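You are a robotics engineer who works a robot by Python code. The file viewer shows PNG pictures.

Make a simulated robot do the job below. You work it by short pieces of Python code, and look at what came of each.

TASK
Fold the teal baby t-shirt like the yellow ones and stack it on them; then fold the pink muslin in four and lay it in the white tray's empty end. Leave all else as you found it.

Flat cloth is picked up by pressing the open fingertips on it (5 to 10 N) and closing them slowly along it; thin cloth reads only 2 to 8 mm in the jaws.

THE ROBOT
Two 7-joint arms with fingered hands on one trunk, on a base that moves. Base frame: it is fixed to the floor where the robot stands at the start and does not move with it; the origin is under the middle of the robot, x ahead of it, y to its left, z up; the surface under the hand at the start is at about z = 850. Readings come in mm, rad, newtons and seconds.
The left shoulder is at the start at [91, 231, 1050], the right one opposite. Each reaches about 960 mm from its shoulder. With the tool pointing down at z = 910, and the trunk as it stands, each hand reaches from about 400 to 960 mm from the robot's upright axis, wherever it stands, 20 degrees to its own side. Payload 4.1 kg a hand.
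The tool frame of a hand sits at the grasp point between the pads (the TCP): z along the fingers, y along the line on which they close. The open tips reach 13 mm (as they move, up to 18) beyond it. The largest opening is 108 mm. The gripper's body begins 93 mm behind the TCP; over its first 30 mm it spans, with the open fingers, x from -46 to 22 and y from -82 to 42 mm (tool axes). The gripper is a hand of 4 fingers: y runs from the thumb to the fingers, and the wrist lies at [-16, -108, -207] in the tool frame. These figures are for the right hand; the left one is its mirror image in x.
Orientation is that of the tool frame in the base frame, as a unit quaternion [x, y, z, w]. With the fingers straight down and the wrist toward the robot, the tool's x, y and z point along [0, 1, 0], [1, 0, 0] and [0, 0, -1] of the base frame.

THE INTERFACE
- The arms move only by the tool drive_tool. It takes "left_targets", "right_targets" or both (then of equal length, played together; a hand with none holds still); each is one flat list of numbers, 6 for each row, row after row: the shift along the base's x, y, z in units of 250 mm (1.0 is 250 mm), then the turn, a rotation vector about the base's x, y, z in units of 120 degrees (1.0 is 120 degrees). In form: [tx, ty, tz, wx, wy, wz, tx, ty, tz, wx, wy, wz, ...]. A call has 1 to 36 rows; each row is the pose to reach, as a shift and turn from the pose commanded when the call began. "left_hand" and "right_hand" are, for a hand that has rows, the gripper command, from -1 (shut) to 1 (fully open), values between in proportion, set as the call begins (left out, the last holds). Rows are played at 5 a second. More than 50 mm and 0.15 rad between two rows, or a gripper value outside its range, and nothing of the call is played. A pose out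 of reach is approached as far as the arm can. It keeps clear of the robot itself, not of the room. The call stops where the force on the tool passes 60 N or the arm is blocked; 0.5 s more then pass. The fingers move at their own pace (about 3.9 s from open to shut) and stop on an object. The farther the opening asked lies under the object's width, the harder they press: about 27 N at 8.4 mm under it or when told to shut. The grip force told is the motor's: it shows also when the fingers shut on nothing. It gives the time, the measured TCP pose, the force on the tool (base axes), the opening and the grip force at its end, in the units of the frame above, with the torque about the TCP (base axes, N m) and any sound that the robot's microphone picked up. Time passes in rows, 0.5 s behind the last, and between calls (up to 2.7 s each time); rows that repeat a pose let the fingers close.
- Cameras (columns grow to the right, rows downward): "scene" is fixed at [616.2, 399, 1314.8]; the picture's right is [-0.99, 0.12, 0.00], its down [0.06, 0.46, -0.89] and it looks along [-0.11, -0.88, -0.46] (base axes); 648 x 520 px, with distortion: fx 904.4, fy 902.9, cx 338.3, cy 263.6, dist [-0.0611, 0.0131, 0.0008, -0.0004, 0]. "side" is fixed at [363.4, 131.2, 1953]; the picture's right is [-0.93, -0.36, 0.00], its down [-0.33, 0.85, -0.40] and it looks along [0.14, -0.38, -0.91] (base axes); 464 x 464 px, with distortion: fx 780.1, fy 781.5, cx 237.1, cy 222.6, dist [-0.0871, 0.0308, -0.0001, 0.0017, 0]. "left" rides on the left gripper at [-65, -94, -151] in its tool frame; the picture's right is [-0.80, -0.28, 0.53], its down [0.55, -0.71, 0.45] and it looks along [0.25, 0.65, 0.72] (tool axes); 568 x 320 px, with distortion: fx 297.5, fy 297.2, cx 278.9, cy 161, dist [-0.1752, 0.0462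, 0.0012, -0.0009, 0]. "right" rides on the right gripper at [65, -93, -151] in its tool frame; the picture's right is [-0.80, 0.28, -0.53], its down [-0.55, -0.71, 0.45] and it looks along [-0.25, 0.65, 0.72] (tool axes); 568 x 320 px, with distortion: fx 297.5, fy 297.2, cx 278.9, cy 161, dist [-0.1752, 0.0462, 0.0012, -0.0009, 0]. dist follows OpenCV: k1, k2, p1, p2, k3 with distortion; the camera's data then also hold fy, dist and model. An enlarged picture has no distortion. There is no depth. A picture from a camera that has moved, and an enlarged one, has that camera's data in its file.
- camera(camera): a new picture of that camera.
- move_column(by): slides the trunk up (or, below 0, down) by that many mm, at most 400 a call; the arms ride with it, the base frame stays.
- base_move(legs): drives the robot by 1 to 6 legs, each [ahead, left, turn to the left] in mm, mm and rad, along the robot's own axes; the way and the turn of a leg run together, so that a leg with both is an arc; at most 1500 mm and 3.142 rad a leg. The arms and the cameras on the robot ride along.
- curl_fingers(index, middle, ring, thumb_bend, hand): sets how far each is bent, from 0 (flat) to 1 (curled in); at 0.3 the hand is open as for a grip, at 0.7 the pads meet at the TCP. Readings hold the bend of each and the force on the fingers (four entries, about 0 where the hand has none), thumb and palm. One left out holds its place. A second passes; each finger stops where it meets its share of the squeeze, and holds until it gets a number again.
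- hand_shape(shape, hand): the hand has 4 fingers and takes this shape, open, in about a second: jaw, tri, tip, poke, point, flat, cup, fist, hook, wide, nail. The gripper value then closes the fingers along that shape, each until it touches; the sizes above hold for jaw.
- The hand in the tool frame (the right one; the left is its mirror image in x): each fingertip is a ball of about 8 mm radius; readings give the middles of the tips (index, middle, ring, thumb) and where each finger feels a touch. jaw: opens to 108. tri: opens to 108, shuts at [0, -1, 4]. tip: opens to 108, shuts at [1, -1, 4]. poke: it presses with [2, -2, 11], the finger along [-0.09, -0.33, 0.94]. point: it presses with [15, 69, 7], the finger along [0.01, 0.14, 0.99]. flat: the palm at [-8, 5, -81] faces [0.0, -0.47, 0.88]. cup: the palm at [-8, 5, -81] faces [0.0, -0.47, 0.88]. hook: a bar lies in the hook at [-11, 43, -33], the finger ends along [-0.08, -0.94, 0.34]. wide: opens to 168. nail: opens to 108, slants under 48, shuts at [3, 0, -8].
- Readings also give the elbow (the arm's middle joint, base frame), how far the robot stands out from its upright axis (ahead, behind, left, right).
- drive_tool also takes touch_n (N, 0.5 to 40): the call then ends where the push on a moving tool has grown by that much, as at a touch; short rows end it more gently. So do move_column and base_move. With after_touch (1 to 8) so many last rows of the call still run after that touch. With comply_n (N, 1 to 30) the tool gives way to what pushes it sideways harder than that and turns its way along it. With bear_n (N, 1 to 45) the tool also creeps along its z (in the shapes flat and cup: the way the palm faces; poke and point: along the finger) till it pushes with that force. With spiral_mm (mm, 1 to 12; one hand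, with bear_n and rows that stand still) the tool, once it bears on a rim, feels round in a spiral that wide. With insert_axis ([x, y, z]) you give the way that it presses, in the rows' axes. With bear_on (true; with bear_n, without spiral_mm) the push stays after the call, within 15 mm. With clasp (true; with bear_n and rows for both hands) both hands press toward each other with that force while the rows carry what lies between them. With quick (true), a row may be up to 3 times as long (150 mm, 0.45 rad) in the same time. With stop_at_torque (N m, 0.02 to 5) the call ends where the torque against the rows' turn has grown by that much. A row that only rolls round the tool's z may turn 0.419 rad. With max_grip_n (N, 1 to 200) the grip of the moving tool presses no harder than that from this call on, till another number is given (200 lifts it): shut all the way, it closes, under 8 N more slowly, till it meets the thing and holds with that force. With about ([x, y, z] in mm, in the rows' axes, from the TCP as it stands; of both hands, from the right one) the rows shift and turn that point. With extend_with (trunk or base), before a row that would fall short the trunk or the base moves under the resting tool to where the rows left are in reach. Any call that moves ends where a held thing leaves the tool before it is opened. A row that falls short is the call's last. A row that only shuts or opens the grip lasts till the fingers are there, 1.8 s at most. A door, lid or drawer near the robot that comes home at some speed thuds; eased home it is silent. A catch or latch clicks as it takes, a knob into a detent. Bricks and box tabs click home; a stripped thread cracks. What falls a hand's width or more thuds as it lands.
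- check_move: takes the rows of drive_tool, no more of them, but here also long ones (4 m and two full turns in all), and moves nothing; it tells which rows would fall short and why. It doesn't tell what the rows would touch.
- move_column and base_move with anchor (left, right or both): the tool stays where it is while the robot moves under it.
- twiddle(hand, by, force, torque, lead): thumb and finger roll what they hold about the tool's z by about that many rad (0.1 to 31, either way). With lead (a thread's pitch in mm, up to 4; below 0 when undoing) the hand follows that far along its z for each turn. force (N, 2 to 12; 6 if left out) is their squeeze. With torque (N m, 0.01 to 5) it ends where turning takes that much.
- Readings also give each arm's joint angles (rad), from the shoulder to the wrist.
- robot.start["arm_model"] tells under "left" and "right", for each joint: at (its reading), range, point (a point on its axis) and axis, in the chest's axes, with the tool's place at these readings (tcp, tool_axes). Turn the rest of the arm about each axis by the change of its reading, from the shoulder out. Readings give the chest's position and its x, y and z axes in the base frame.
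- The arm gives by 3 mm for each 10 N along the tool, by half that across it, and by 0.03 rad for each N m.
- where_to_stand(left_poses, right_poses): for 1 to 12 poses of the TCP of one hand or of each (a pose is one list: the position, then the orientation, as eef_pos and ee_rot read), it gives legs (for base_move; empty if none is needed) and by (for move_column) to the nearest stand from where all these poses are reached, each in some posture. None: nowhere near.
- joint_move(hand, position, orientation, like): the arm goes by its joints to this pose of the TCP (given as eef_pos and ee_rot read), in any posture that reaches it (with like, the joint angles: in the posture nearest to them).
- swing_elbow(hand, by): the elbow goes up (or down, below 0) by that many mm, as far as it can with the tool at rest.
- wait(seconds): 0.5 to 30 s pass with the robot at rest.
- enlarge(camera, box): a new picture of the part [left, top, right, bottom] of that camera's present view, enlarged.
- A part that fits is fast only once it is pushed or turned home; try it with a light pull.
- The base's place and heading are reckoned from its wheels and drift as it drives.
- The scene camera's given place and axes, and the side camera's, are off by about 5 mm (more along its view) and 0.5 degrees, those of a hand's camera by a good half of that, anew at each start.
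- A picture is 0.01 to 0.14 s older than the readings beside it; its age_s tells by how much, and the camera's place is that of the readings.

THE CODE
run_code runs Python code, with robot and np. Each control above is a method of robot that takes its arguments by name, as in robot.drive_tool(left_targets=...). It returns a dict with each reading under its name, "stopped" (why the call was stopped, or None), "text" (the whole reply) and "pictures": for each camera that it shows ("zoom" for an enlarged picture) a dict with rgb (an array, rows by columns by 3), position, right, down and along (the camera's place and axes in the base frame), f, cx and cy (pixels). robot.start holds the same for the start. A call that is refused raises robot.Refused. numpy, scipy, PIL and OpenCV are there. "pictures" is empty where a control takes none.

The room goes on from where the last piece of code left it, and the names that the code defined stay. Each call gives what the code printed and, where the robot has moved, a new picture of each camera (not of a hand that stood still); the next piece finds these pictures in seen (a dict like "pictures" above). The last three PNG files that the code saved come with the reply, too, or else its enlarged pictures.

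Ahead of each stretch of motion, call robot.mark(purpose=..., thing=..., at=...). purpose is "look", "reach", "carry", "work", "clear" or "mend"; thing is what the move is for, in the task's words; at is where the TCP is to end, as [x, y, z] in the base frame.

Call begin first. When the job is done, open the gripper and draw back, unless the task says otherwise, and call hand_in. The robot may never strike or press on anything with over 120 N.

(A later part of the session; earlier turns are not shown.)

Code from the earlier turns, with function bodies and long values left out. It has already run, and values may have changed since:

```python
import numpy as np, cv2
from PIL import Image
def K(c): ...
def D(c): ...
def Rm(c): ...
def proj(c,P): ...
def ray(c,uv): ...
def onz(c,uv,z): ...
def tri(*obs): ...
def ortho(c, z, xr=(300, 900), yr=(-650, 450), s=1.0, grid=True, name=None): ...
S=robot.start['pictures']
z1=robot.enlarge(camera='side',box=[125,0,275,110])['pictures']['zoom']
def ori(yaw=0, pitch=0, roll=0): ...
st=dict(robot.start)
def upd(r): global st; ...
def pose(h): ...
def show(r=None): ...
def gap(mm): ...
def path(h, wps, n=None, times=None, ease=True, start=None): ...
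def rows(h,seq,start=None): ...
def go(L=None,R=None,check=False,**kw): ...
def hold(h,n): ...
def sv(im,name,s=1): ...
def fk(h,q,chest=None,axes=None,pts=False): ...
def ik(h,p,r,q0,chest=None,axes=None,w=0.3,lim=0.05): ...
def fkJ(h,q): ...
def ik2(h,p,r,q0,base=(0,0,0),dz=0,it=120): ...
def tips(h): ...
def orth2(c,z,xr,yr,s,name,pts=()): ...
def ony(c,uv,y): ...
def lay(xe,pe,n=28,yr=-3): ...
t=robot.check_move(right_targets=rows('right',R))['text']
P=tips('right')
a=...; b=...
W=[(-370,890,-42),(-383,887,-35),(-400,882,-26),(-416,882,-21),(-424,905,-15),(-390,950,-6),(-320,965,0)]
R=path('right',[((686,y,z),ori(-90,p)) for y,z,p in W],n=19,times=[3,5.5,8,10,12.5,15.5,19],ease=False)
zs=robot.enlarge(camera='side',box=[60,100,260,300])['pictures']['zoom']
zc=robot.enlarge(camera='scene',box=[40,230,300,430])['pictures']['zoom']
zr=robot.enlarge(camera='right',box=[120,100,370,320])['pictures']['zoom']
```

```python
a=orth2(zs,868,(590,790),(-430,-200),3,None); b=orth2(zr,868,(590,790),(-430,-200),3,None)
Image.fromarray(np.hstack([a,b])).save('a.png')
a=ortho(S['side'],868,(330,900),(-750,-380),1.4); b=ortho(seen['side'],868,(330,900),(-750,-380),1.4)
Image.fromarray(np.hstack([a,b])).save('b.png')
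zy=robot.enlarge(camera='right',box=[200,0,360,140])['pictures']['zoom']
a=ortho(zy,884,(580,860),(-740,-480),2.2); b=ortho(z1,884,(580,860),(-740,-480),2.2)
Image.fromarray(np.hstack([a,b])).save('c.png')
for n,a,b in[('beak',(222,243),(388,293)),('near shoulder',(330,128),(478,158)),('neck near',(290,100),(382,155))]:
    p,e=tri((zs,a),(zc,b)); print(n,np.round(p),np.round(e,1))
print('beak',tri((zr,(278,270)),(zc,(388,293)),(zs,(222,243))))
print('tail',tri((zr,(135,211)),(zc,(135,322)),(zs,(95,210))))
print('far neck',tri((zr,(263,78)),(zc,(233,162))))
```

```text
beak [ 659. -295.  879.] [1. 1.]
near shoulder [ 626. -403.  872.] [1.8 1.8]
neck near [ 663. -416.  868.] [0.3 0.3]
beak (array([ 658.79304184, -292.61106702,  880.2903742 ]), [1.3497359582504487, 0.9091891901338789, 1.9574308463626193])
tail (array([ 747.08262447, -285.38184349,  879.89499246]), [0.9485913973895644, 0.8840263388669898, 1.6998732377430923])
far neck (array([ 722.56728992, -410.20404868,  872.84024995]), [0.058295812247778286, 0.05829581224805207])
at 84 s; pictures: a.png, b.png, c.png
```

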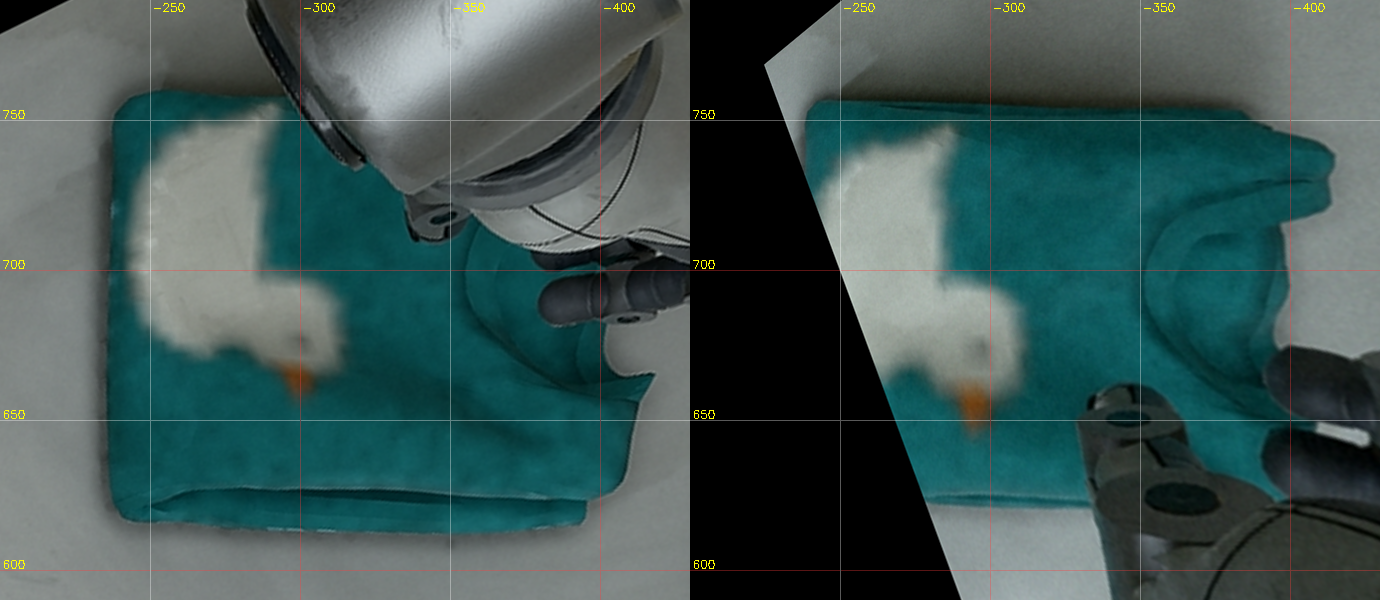

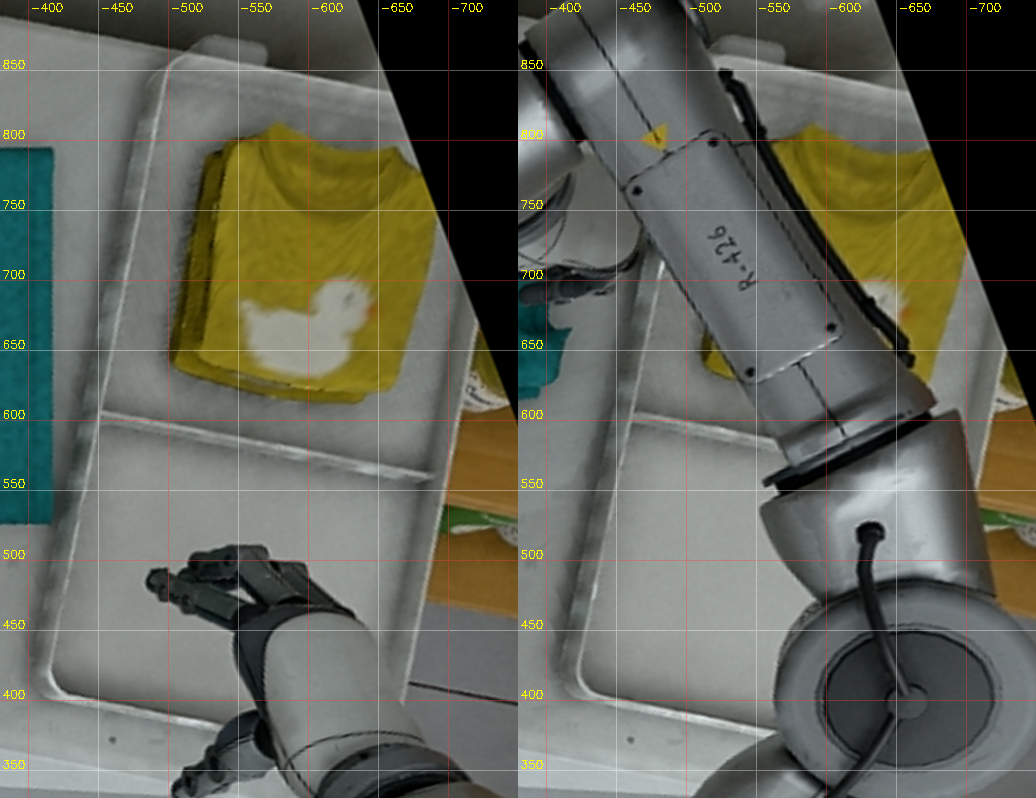

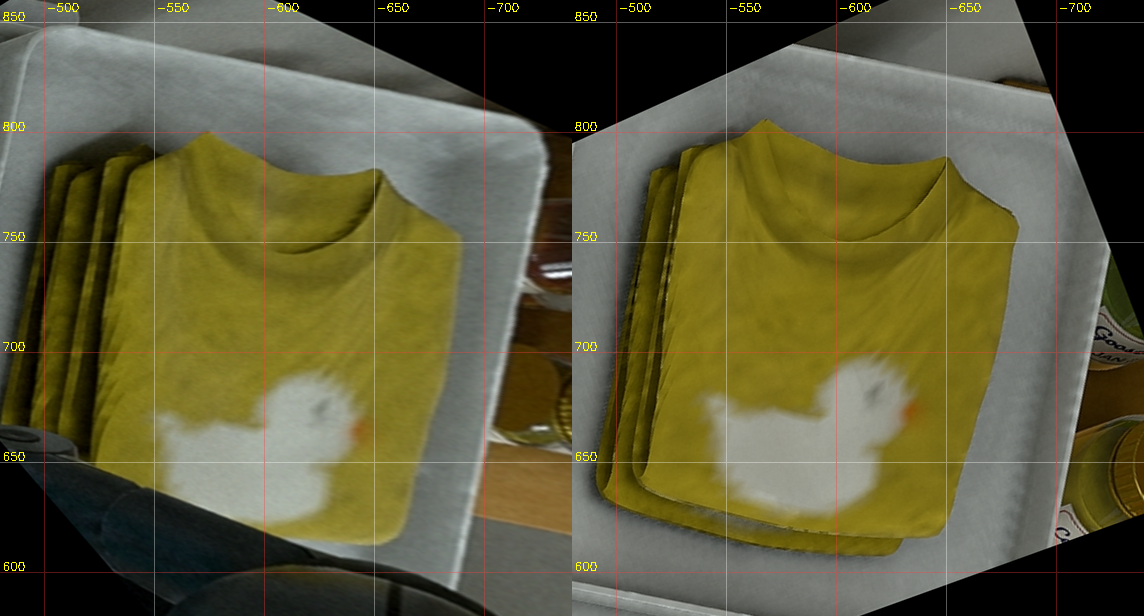

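```python
robot.enlarge(camera='right',box=[110,0,450,130])
robot.enlarge(camera='scene',box=[0,0,330,300])
print('table corner',onz(S['side'],(427,104),851.5),onz(seen['scene'],(463,208),851.5))
print('tray corner',onz(seen['scene'],(434,182),872),onz(seen['scene'],(90,172),872))
print('shelf corner',tri((seen['scene'],(246,53)),(seen['right'],(422,17))))
print('wall base',onz(seen['right'],(0,118),851.5),onz(seen['right'],(150,40),851.5))
ortho(seen['right'],852,(600,1000),(-800,-300),1.6,name='a.png');
```

```text
table corner [[ 319.09085628 -637.4292058   851.5       ]] [[ 330.35611726 -615.4946659   851.5       ]]
tray corner [[ 359.78719327 -655.57463869  872.        ]] [[ 803.95711566 -747.6662333   872.        ]]
shelf corner (array([ 591.62204148, -719.31319739, 1032.29962343]), [1.3729802630450838, 1.3729802630449457])
wall base [[ 903.85639408 -325.03766172  851.5       ]] [[ 872.54776366 -508.92186944  851.5       ]]
at 84 s; pictures: a.png
```

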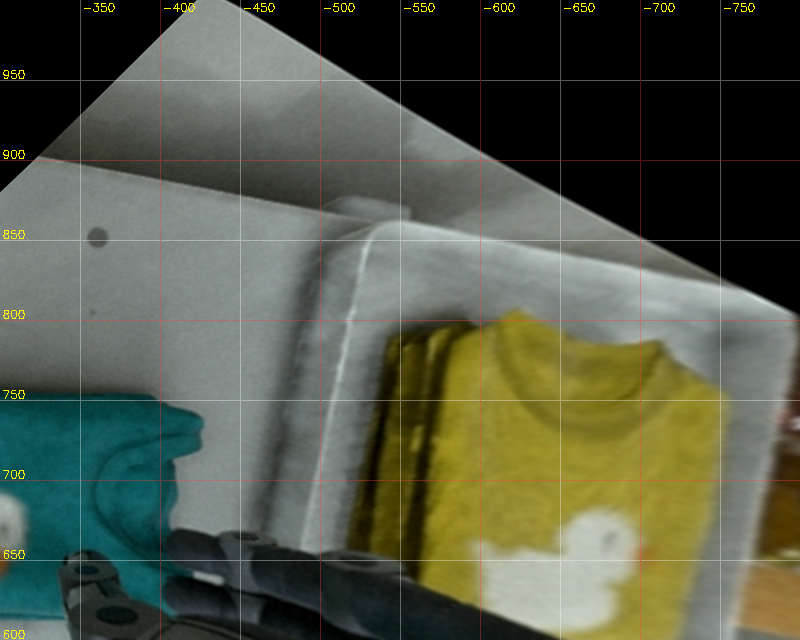

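```python
def chk(L=None,R=None):
    a={}
    if L is not None: a['left_targets']=rows('left',L)
    if R is not None: a['right_targets']=rows('right',R)
    t=robot.check_move(**a)['text']; return t.split('left fingertips')[0].split('right fingertips')[0].strip()
def SQ(W): return [(np.array(w[:3],float),ori(*w[3:])) for w in W]
for pe in(20,30,40,50):
    W=[(687,-255,900,-90,20),(687,-251,873,-90,20),(687,-271,869,-90,20),(687,-300,960,-88,20),(690,-370,1050,-75,22),(720,-480,1072,-45,(22+pe)/2),(775,-590,1070,-15,pe),(785,-613,1055,-9,pe),(750,-610,1010,-9,pe),(700,-603,950,-9,min(pe,35)),(650,-595,903,-9,25)]
    print(pe,chk(R=SQ(W)))
```

```text
20 right hand would fall short: row 8, 9, 10 (row 8: joint 7 at its end (1 is at the shoulder); short by 28.0 mm and 0.105 rad; another posture of the arm reaches the last pose; with extend_with the robot looks for a place from which the rows are in reach)
30 right hand would fall short: row 8, 9 (row 8: joint 7 at its end (1 is at the shoulder); short by 16.0 mm and 0.052 rad; another posture of the arm reaches the last pose; with extend_with the robot looks for a place from which the rows are in reach)
40 right hand would fall short: row 8 (row 8: joint 7 at its end (1 is at the shoulder); short by 7.0 mm and 0.035 rad; another posture of the arm reaches the last pose; with extend_with the robot looks for a place from which the rows are in reach)
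50 every row is in reach
at 84 s; pictures: scene, side
```

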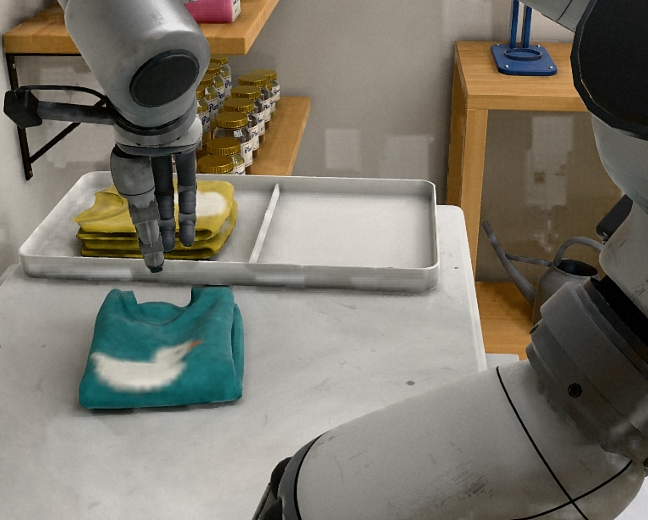

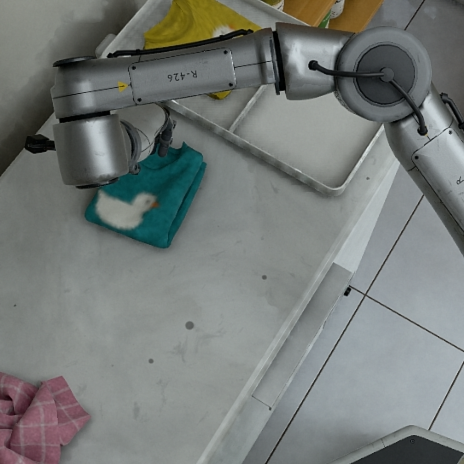

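```python
robot.mark(purpose='reach',thing='teal baby t-shirt',at=[686,-250,873])
R=path('right',[((686,-266,930),ori(-90,14)),((686,-249,896),ori(-90,20)),((686,-249,879),ori(-90,20))],n=9)
r=go(None,R,right_hand=gap(46))
r=go(None,hold('right',4),bear_n=5)
print(np.round(tips('right'),1))
robot.enlarge(camera='right',box=[140,60,400,320])
robot.enlarge(camera='scene',box=[40,280,300,480])
```

```text
stopped: None t 85.8
left [574.7, 169.9, 1015.2] F [0.2, 0.9, 1.2] gap 49.5 grip 0.0 ff [0.1, 0.1, 0.0, 0.0, 0.1, 0.1] q [ 1.87  1.27 -1.35  1.98 -1.74  1.34 -1.97]
right [685.9, -248.4, 879.0] F [-2.8, -0.4, -0.6] gap 45.9 grip 0.0 ff [0.1, 0.0, 0.1, 0.0, 0.0, 0.0] q [ 1.92  0.6  -2.04  1.16 -1.64  1.86 -0.86]
stopped: None t 87.1
left [574.3, 170.4, 1015.4] F [0.2, 0.9, 1.0] gap 49.5 grip 0.1 ff [0.0, 0.0, 0.0, 0.0, 0.0, 0.0] q [ 1.87  1.27 -1.35  1.98 -1.74  1.34 -1.97]
right [685.6, -250.2, 872.9] F [-2.2, 2.4, 3.9] gap 46.2 grip 0.1 ff [0.1, 0.0, 0.1, 0.0, 3.6, 0.0] q [ 1.91  0.61 -2.04  1.17 -1.64  1.85 -0.85]
[[ 693.7 -279.2  879.6]
 [ 675.8 -281.2  880.4]
 [ 657.2 -279.5  883.8]
 [ 682.4 -222.2  859.3]]
at 88 s; pictures: scene, right, side, 127_zoom.png, 128_zoom.png
```

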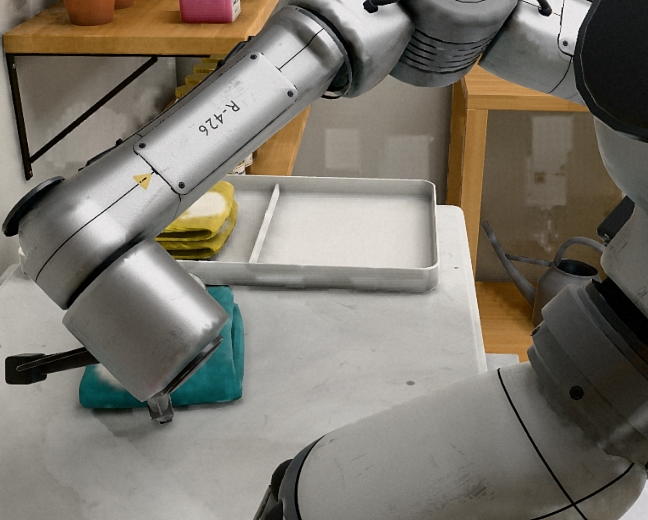

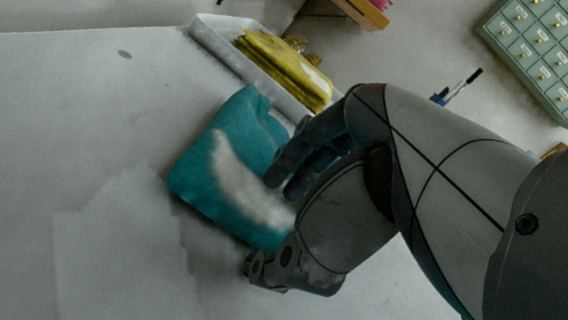

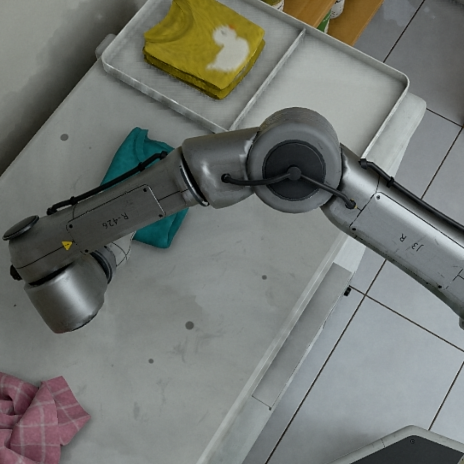

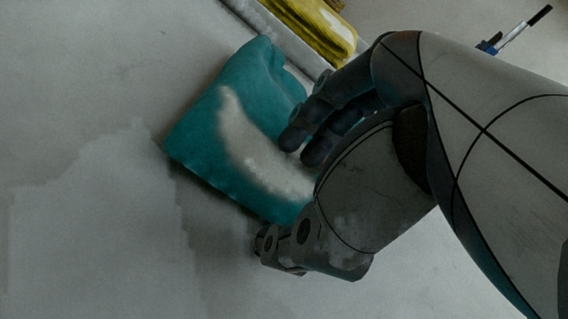

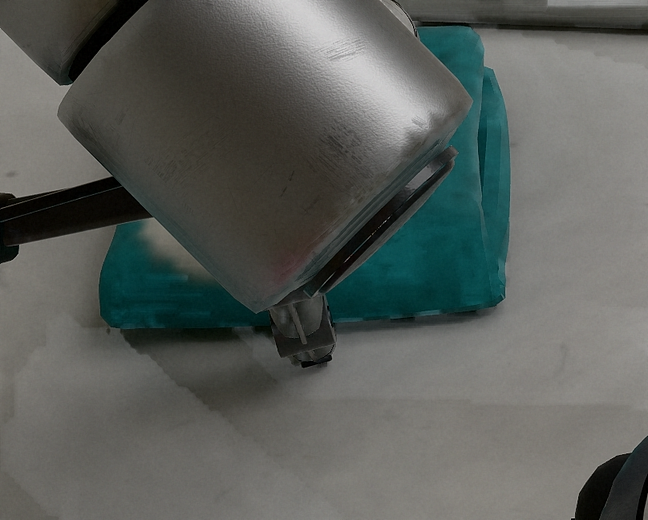

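```python
robot.mark(purpose='work',thing='teal baby t-shirt',at=[686,-270,868])
pr,rr=pose('right')
u=[.1,.28,.46,.64,.82,1,1,1,1,1]
r=go(None,[(pr+np.array([0,-19,-4.5])*k,rr) for k in u],bear_n=5,right_hand=-1)
print(np.round(tips('right'),1))
robot.enlarge(camera='right',box=[140,60,400,320])
robot.enlarge(camera='scene',box=[40,280,300,480])
```

```text
stopped: None t 90.8
left [574.3, 170.1, 1015.3] F [0.3, 1.2, 0.8] gap 49.5 grip 0.1 ff [0.1, 0.0, 0.0, 0.0, 0.0, 0.1] q [ 1.87  1.27 -1.35  1.97 -1.74  1.34 -1.97]
right [685.2, -270.1, 868.7] F [-3.0, -0.3, 3.3] gap 0.0 grip 27.2 ff [0.1, 0.1, 0.0, 0.1, 0.1, 0.0] q [ 1.9   0.64 -2.05  1.19 -1.66  1.83 -0.85]
[[ 695.2 -274.9  864.8]
 [ 676.1 -277.6  866.2]
 [ 657.  -270.5  869.2]
 [ 685.1 -257.9  860.2]]
at 92 s; pictures: scene, right, side, 131_zoom.png, 132_zoom.png
```

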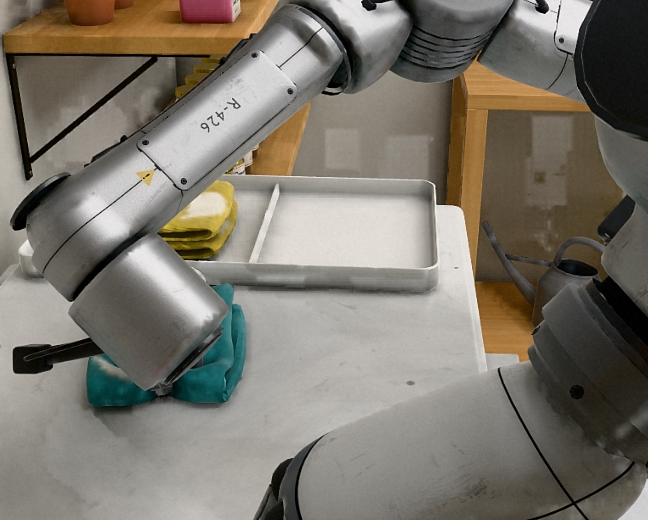

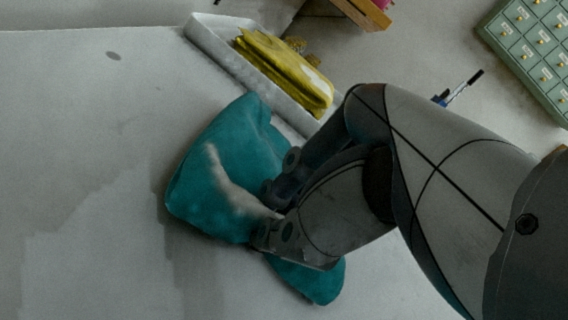

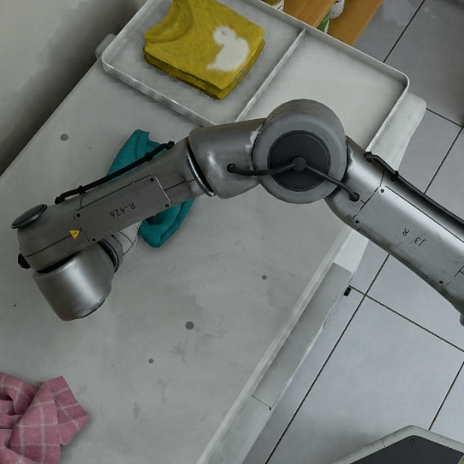

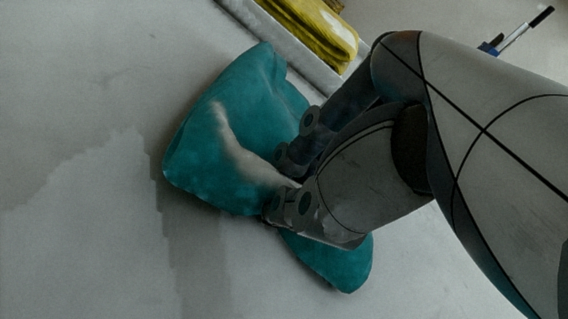

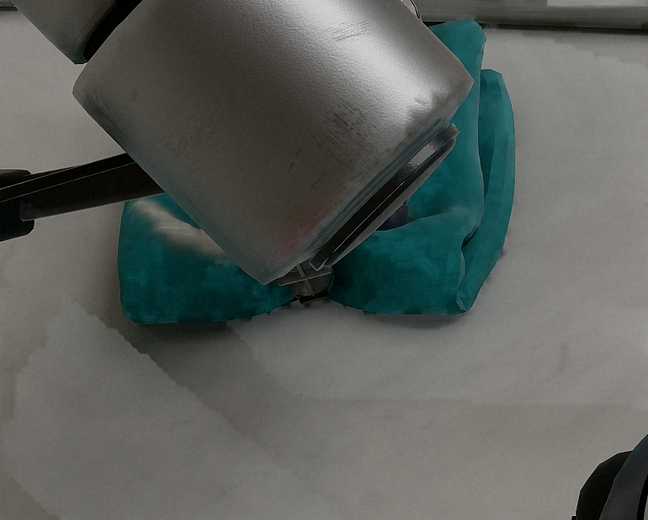

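```python
robot.mark(purpose='carry',thing='teal baby t-shirt',at=[690,-390,1060])
R=path('right',SQ([(686,-278,910,-90,21),(686,-305,975,-90,24),(687,-345,1030,-82,28),(690,-390,1060,-66,32)]),n=15)
t=chk(R=R); print(t)
if t.startswith('every'):
    r=go(None,R)
    robot.enlarge(camera='scene',box=[20,60,300,340])
    robot.enlarge(camera='right',box=[100,60,400,320])
```

```text
every row is in reach
stopped: None t 95.8
left [574.7, 169.3, 1015.3] F [0.6, 1.1, 0.2] gap 49.5 grip 0.1 ff [0.1, 0.1, 0.1, 0.0, 0.0, 0.1] q [ 1.87  1.27 -1.35  1.97 -1.74  1.34 -1.97]
right [690.5, -390.9, 1057.0] F [-2.1, -1.4, -3.3] gap 0.0 grip 26.7 ff [0.0, 0.1, 0.0, 0.0, 0.0, 0.0] q [ 2.25  1.01 -2.16  1.53 -1.99  1.66 -1.26]
at 97 s; pictures: scene, right, side, 136_zoom.png, 137_zoom.png
```

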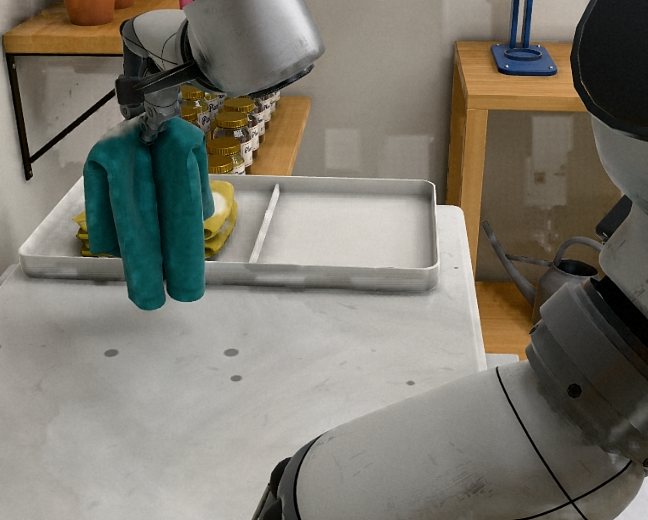

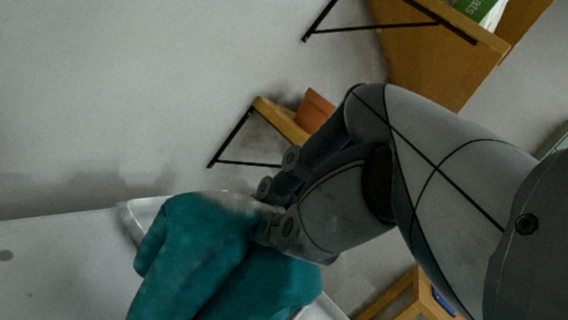

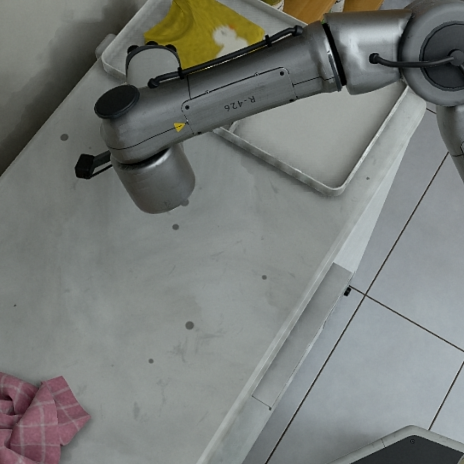

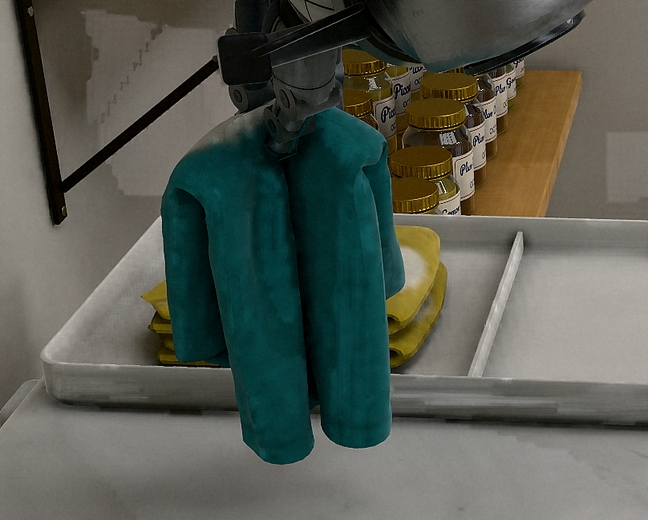

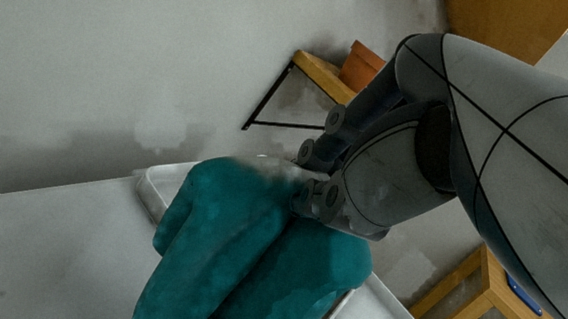

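```python
print(ony(seen['scene'],(148,309),-375),ony(seen['scene'],(185,301),-400),ony(seen['scene'],(98,254),-430))
R=path('right',SQ([(745,-365,1052,-38,36),(800,-330,1030,-12,40),(775,-324,995,-9,40),(725,-316,945,-9,36),(665,-307,897,-9,29),(610,-298,878,-9,22),(535,-286,873,-9,20)]),n=32,times=[5,10,13,17,21,26,32])
t=chk(R=R); print(t)
```

```text
[[ 705.29993402 -375.          871.07602952]] [[ 670.82792554 -400.          863.35711093]] [[ 754.82672988 -430.          906.56875471]]
every row is in reach
at 98 s; pictures: scene, side
```

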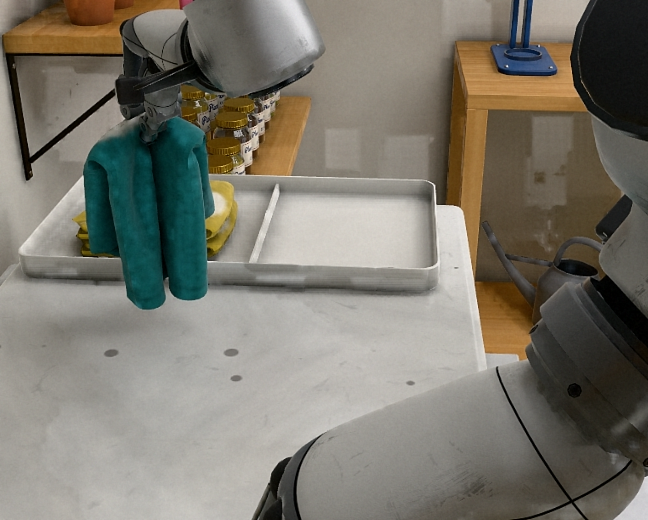

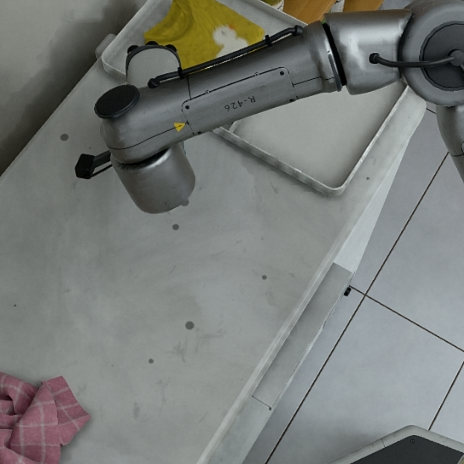

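```python
R=path('right',SQ([(750,-365,1058,-38,34),(812,-332,1046,-10,38),(750,-320,1027,-9,38),(690,-311,995,-9,36),(635,-302,945,-9,31),(592,-295,896,-9,25),(562,-290,879,-9,21),(515,-283,873,-9,20)]),n=34,times=[5,10,15,19,23,27,30,34])
t=chk(R=R); print(t)
if t.startswith('every'):
    robot.mark(purpose='mend',thing='teal baby t-shirt',at=[515,-283,873])
    r=go(None,R)
    robot.enlarge(camera='scene',box=[130,270,410,470])
    robot.enlarge(camera='right',box=[100,60,400,320])
    robot.enlarge(camera='side',box=[120,130,300,310])
```

```text
every row is in reach
stopped: None t 105.6
left [574.6, 169.1, 1015.4] F [-0.3, 0.0, 0.4] gap 49.5 grip 0.2 ff [0.0, 0.0, 0.0, 0.0, 0.0, 0.0] q [ 1.87  1.27 -1.35  1.97 -1.75  1.34 -1.97]
right [514.5, -283.5, 874.0] F [0.3, -1.8, 1.1] gap 0.0 grip 26.5 ff [0.0, 0.0, 0.0, 0.0, 0.0, 0.0] q [ 2.12  1.44 -2.12  2.51 -2.49  1.19 -1.21]
at 107 s; pictures: scene, right, side, 143_zoom.png, 144_zoom.png, 145_zoom.png
```

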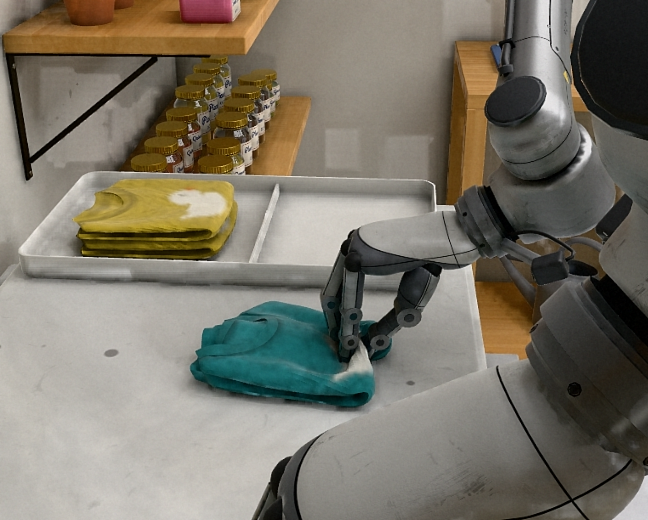

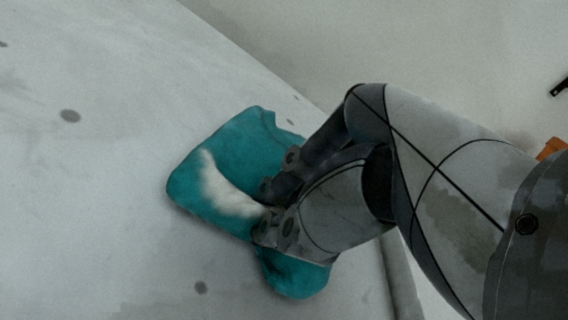

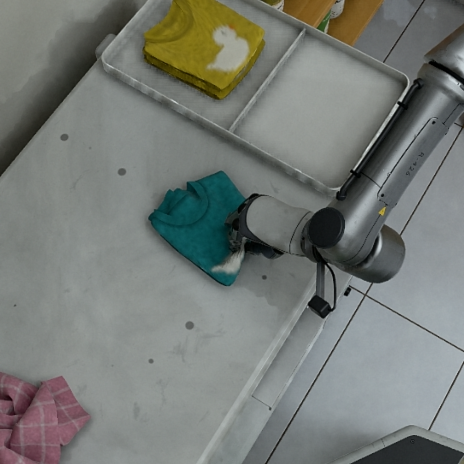

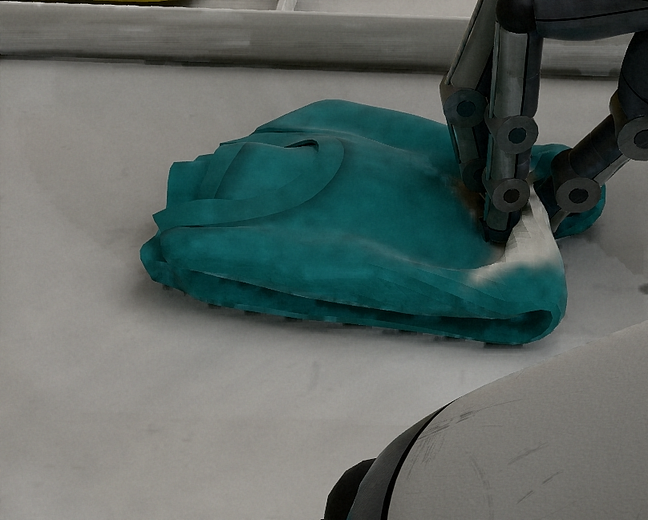

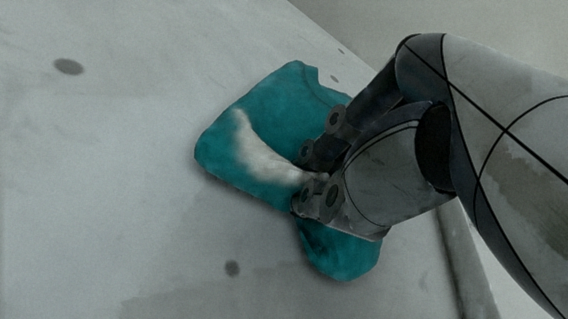

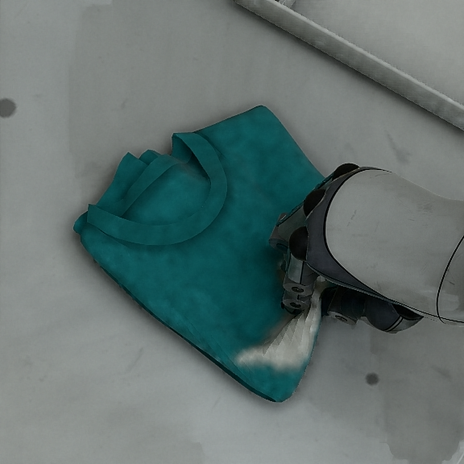

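```python
robot.mark(purpose='clear',thing='teal baby t-shirt',at=[478,-335,930])
R=path('right',SQ([(505,-282,876,-9,20),(496,-281,880,-9,20),(488,-290,905,-9,19),(480,-335,935,-6,18)]),n=12,times=[3,6,9,12],ease=False)
r=go(None,R,right_hand=gap(40))
zc=robot.enlarge(camera='scene',box=[150,270,430,470])['pictures']['zoom']
zr=robot.enlarge(camera='right',box=[40,60,340,300])['pictures']['zoom']
zs=robot.enlarge(camera='side',box=[120,140,300,320])['pictures']['zoom']
```

```text
stopped: None t 109.8
left [574.7, 168.8, 1015.4] F [1.0, 0.2, 0.2] gap 49.5 grip 0.1 ff [0.0, 0.0, 0.1, 0.0, 0.0, 0.0] q [ 1.87  1.27 -1.35  1.97 -1.74  1.34 -1.97]
right [496.5, -282.2, 881.2] F [-1.3, -1.6, -1.6] gap 40.8 grip 0.1 ff [0.0, 0.0, 0.1, 0.0, 0.1, 0.0] q [ 0.61  1.27 -0.22  2.52 -2.36  1.67 -1.96]
at 110 s; pictures: scene, right, side, 148_zoom.png, 149_zoom.png, 150_zoom.png
```

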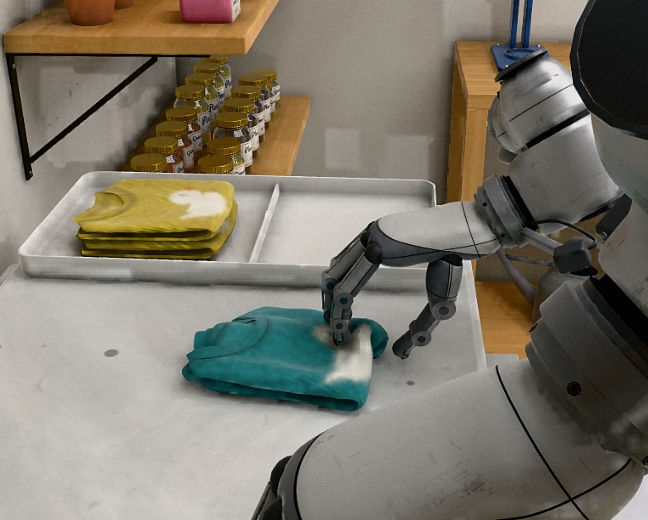

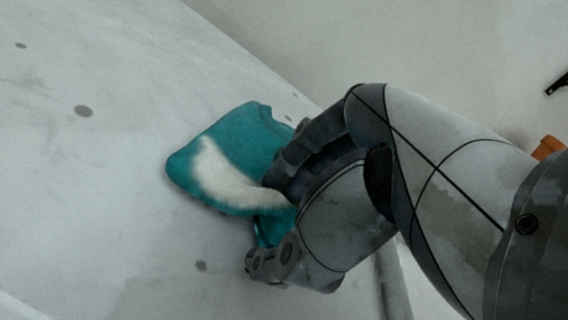

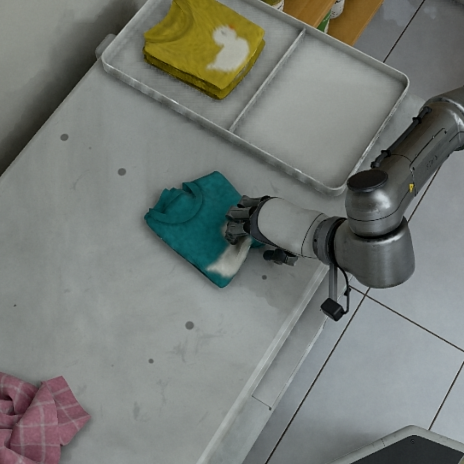

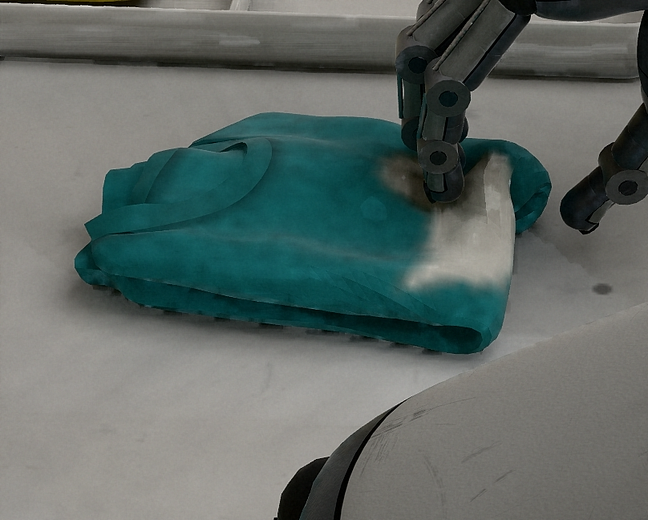

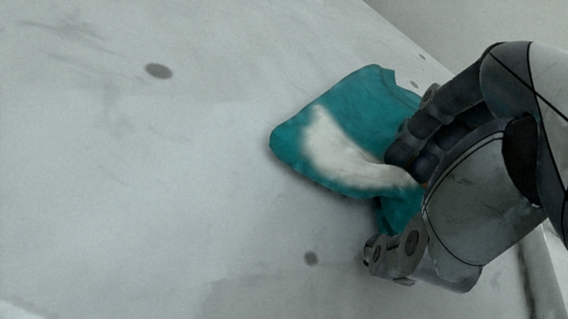

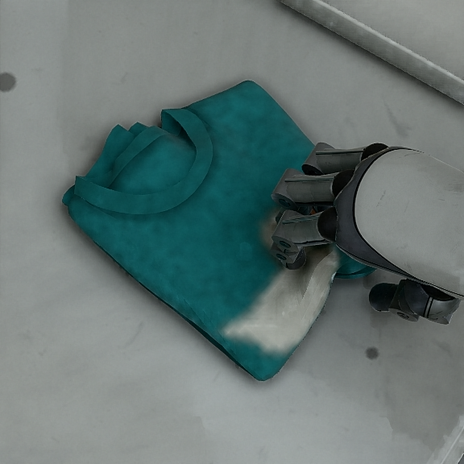

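```python
print(r['text'][:600]); print(st['right_elbow'])
R=path('right',SQ([(498,-286,905,-9,15),(505,-345,950,-6,6)]),n=8)
t=chk(R=R); print(t)
if t.startswith('every'):
    robot.mark(purpose='clear',thing='teal baby t-shirt',at=[505,-345,950])
    r=go(None,R)
    zc=robot.enlarge(camera='scene',box=[150,270,430,470])['pictures']['zoom']
    zr=robot.enlarge(camera='right',box=[40,60,340,300])['pictures']['zoom']
    zs=robot.enlarge(camera='side',box=[120,140,300,320])['pictures']['zoom']
```

```text
time_s: 109.8
left_eef_pos: [574.7, 168.8, 1015.4]
left_ee_rot: [0.706, 0.706, 0.03, 0.03]
left_wrist_force: [1.0, 0.2, 0.2]
left_torque: [-0.09, 0.14, -0.1]
left_finger_gap: 49.5
left_gripper_force: 0.1
left_shape: jaw
left_bend: [0.52, 0.51, 0.51, 0.53]
left_finger forces: [0.0, 0.0, 0.1, 0.0, 0.0, 0.0]
left_fingertips: [[-8.3, 32.6, 4.1], [10.4, 32.7, 3.9], [27.9, 32.9, -0.3], [3.2, -33.6, 3.1]]
left_joint angles: [1.868, 1.269, -1.353, 1.972, -1.745, 1.335, -1.972]
left_elbow: [320.0, 493.0, 1212.0]
right_eef_pos: [496.5, -282.2, 881.2]
right_ee_rot: [0.748, 0.642, 0.11, 0.129]
right_wrist
[236.0, -585.0, 963.0]
every row is in reach
stopped: None t 111.8
left [574.7, 168.6, 1015.4] F [0.4, 0.7, 0.1] gap 49.5 grip 0.0 ff [0.0, 0.1, 0.0, 0.0, 0.0, 0.0] q [ 1.87  1.27 -1.35  1.97 -1.74  1.34 -1.97]
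right [505.8, -345.1, 950.2] F [-2.1, 0.3, -2.5] gap 40.8 grip 0.1 ff [0.1, 0.1, 0.0, 0.0, 0.0, 0.1] q [ 0.62  1.42 -0.03  2.18 -1.91  1.6  -2.29]
at 112 s; pictures: scene, right, side, 154_zoom.png, 155_zoom.png, 156_zoom.png
```

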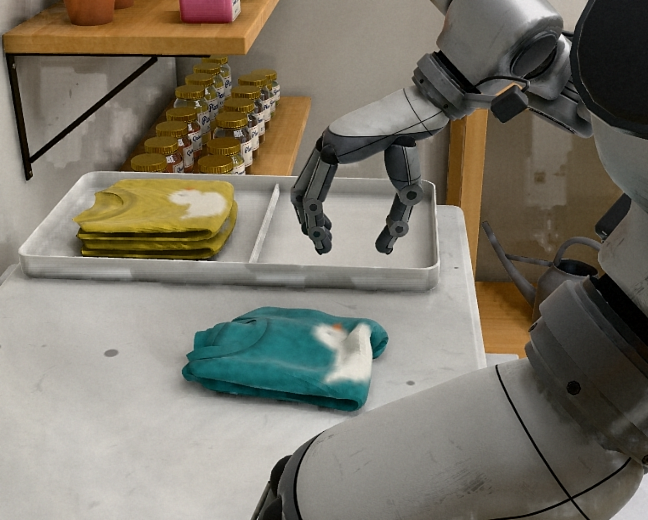

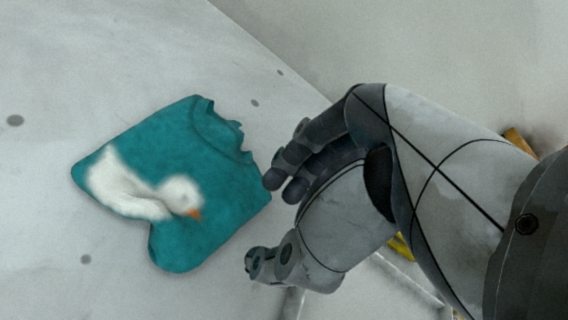

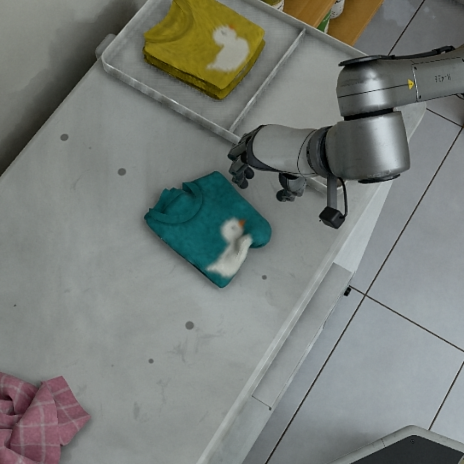

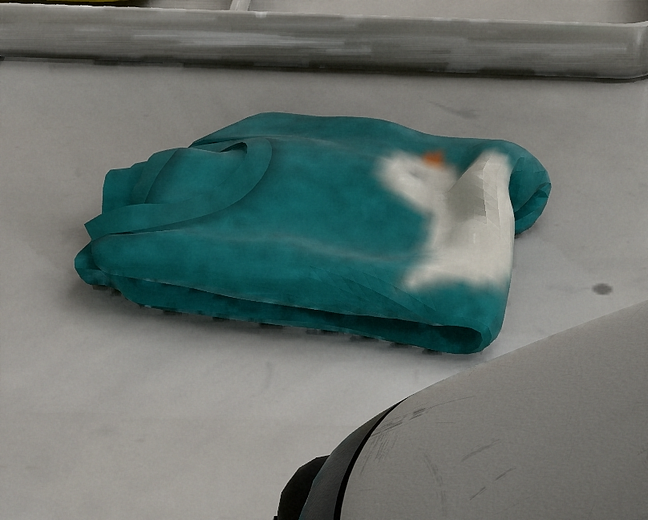

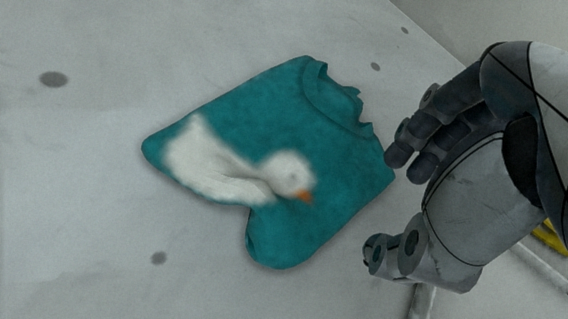

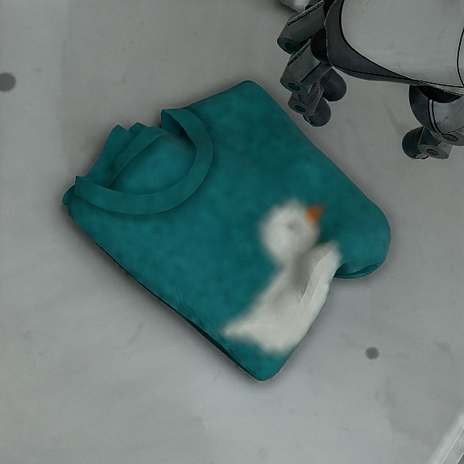

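```python
a=orth2(zs,870,(460,720),(-410,-190),3,None); b=orth2(zr,870,(460,720),(-410,-190),3,None)
Image.fromarray(np.hstack([a,b])).save('a.png')
for n,a,b,c in[('beak',(314,213),(434,159),(304,196)),('tail',(224,332),(405,285),(195,114)),('ridge',(333,245),(495,155),(270,200)),('neckL',(77,178),(87,224),(326,65)),('neckR',(163,111),(190,147),(360,122)),('shoulderR',(250,82),(262,113),(394,176))]:
    p,e=tri((zs,a),(zc,b),(zr,c)); print(n,np.round(p),np.round(e,1))
z=robot.enlarge(camera='scene',box=[170,300,290,410])['pictures']['zoom']; sv(z['rgb'],'b.png',1.5)
z=robot.enlarge(camera='right',box=[60,80,290,290])['pictures']['zoom']; sv(np.clip(z['rgb']*1.5,0,255).astype(np.uint8),'c.png',2)
```

```text
beak [ 527. -312.  877.] [3.1 0.9 2.6]
tail [ 548. -225.  877.] [2.  1.  1.6]
ridge [ 507. -291.  891.] [3.5 1.6 2.4]
neckL [ 665. -285.  874.] [2.5 0.  2.5]
neckR [ 629. -340.  872.] [9.9 3.8 8.2]
shoulderR [ 595. -386.  859.] [4.  1.6 3.2]
at 112 s; pictures: a.png, b.png, c.png
```

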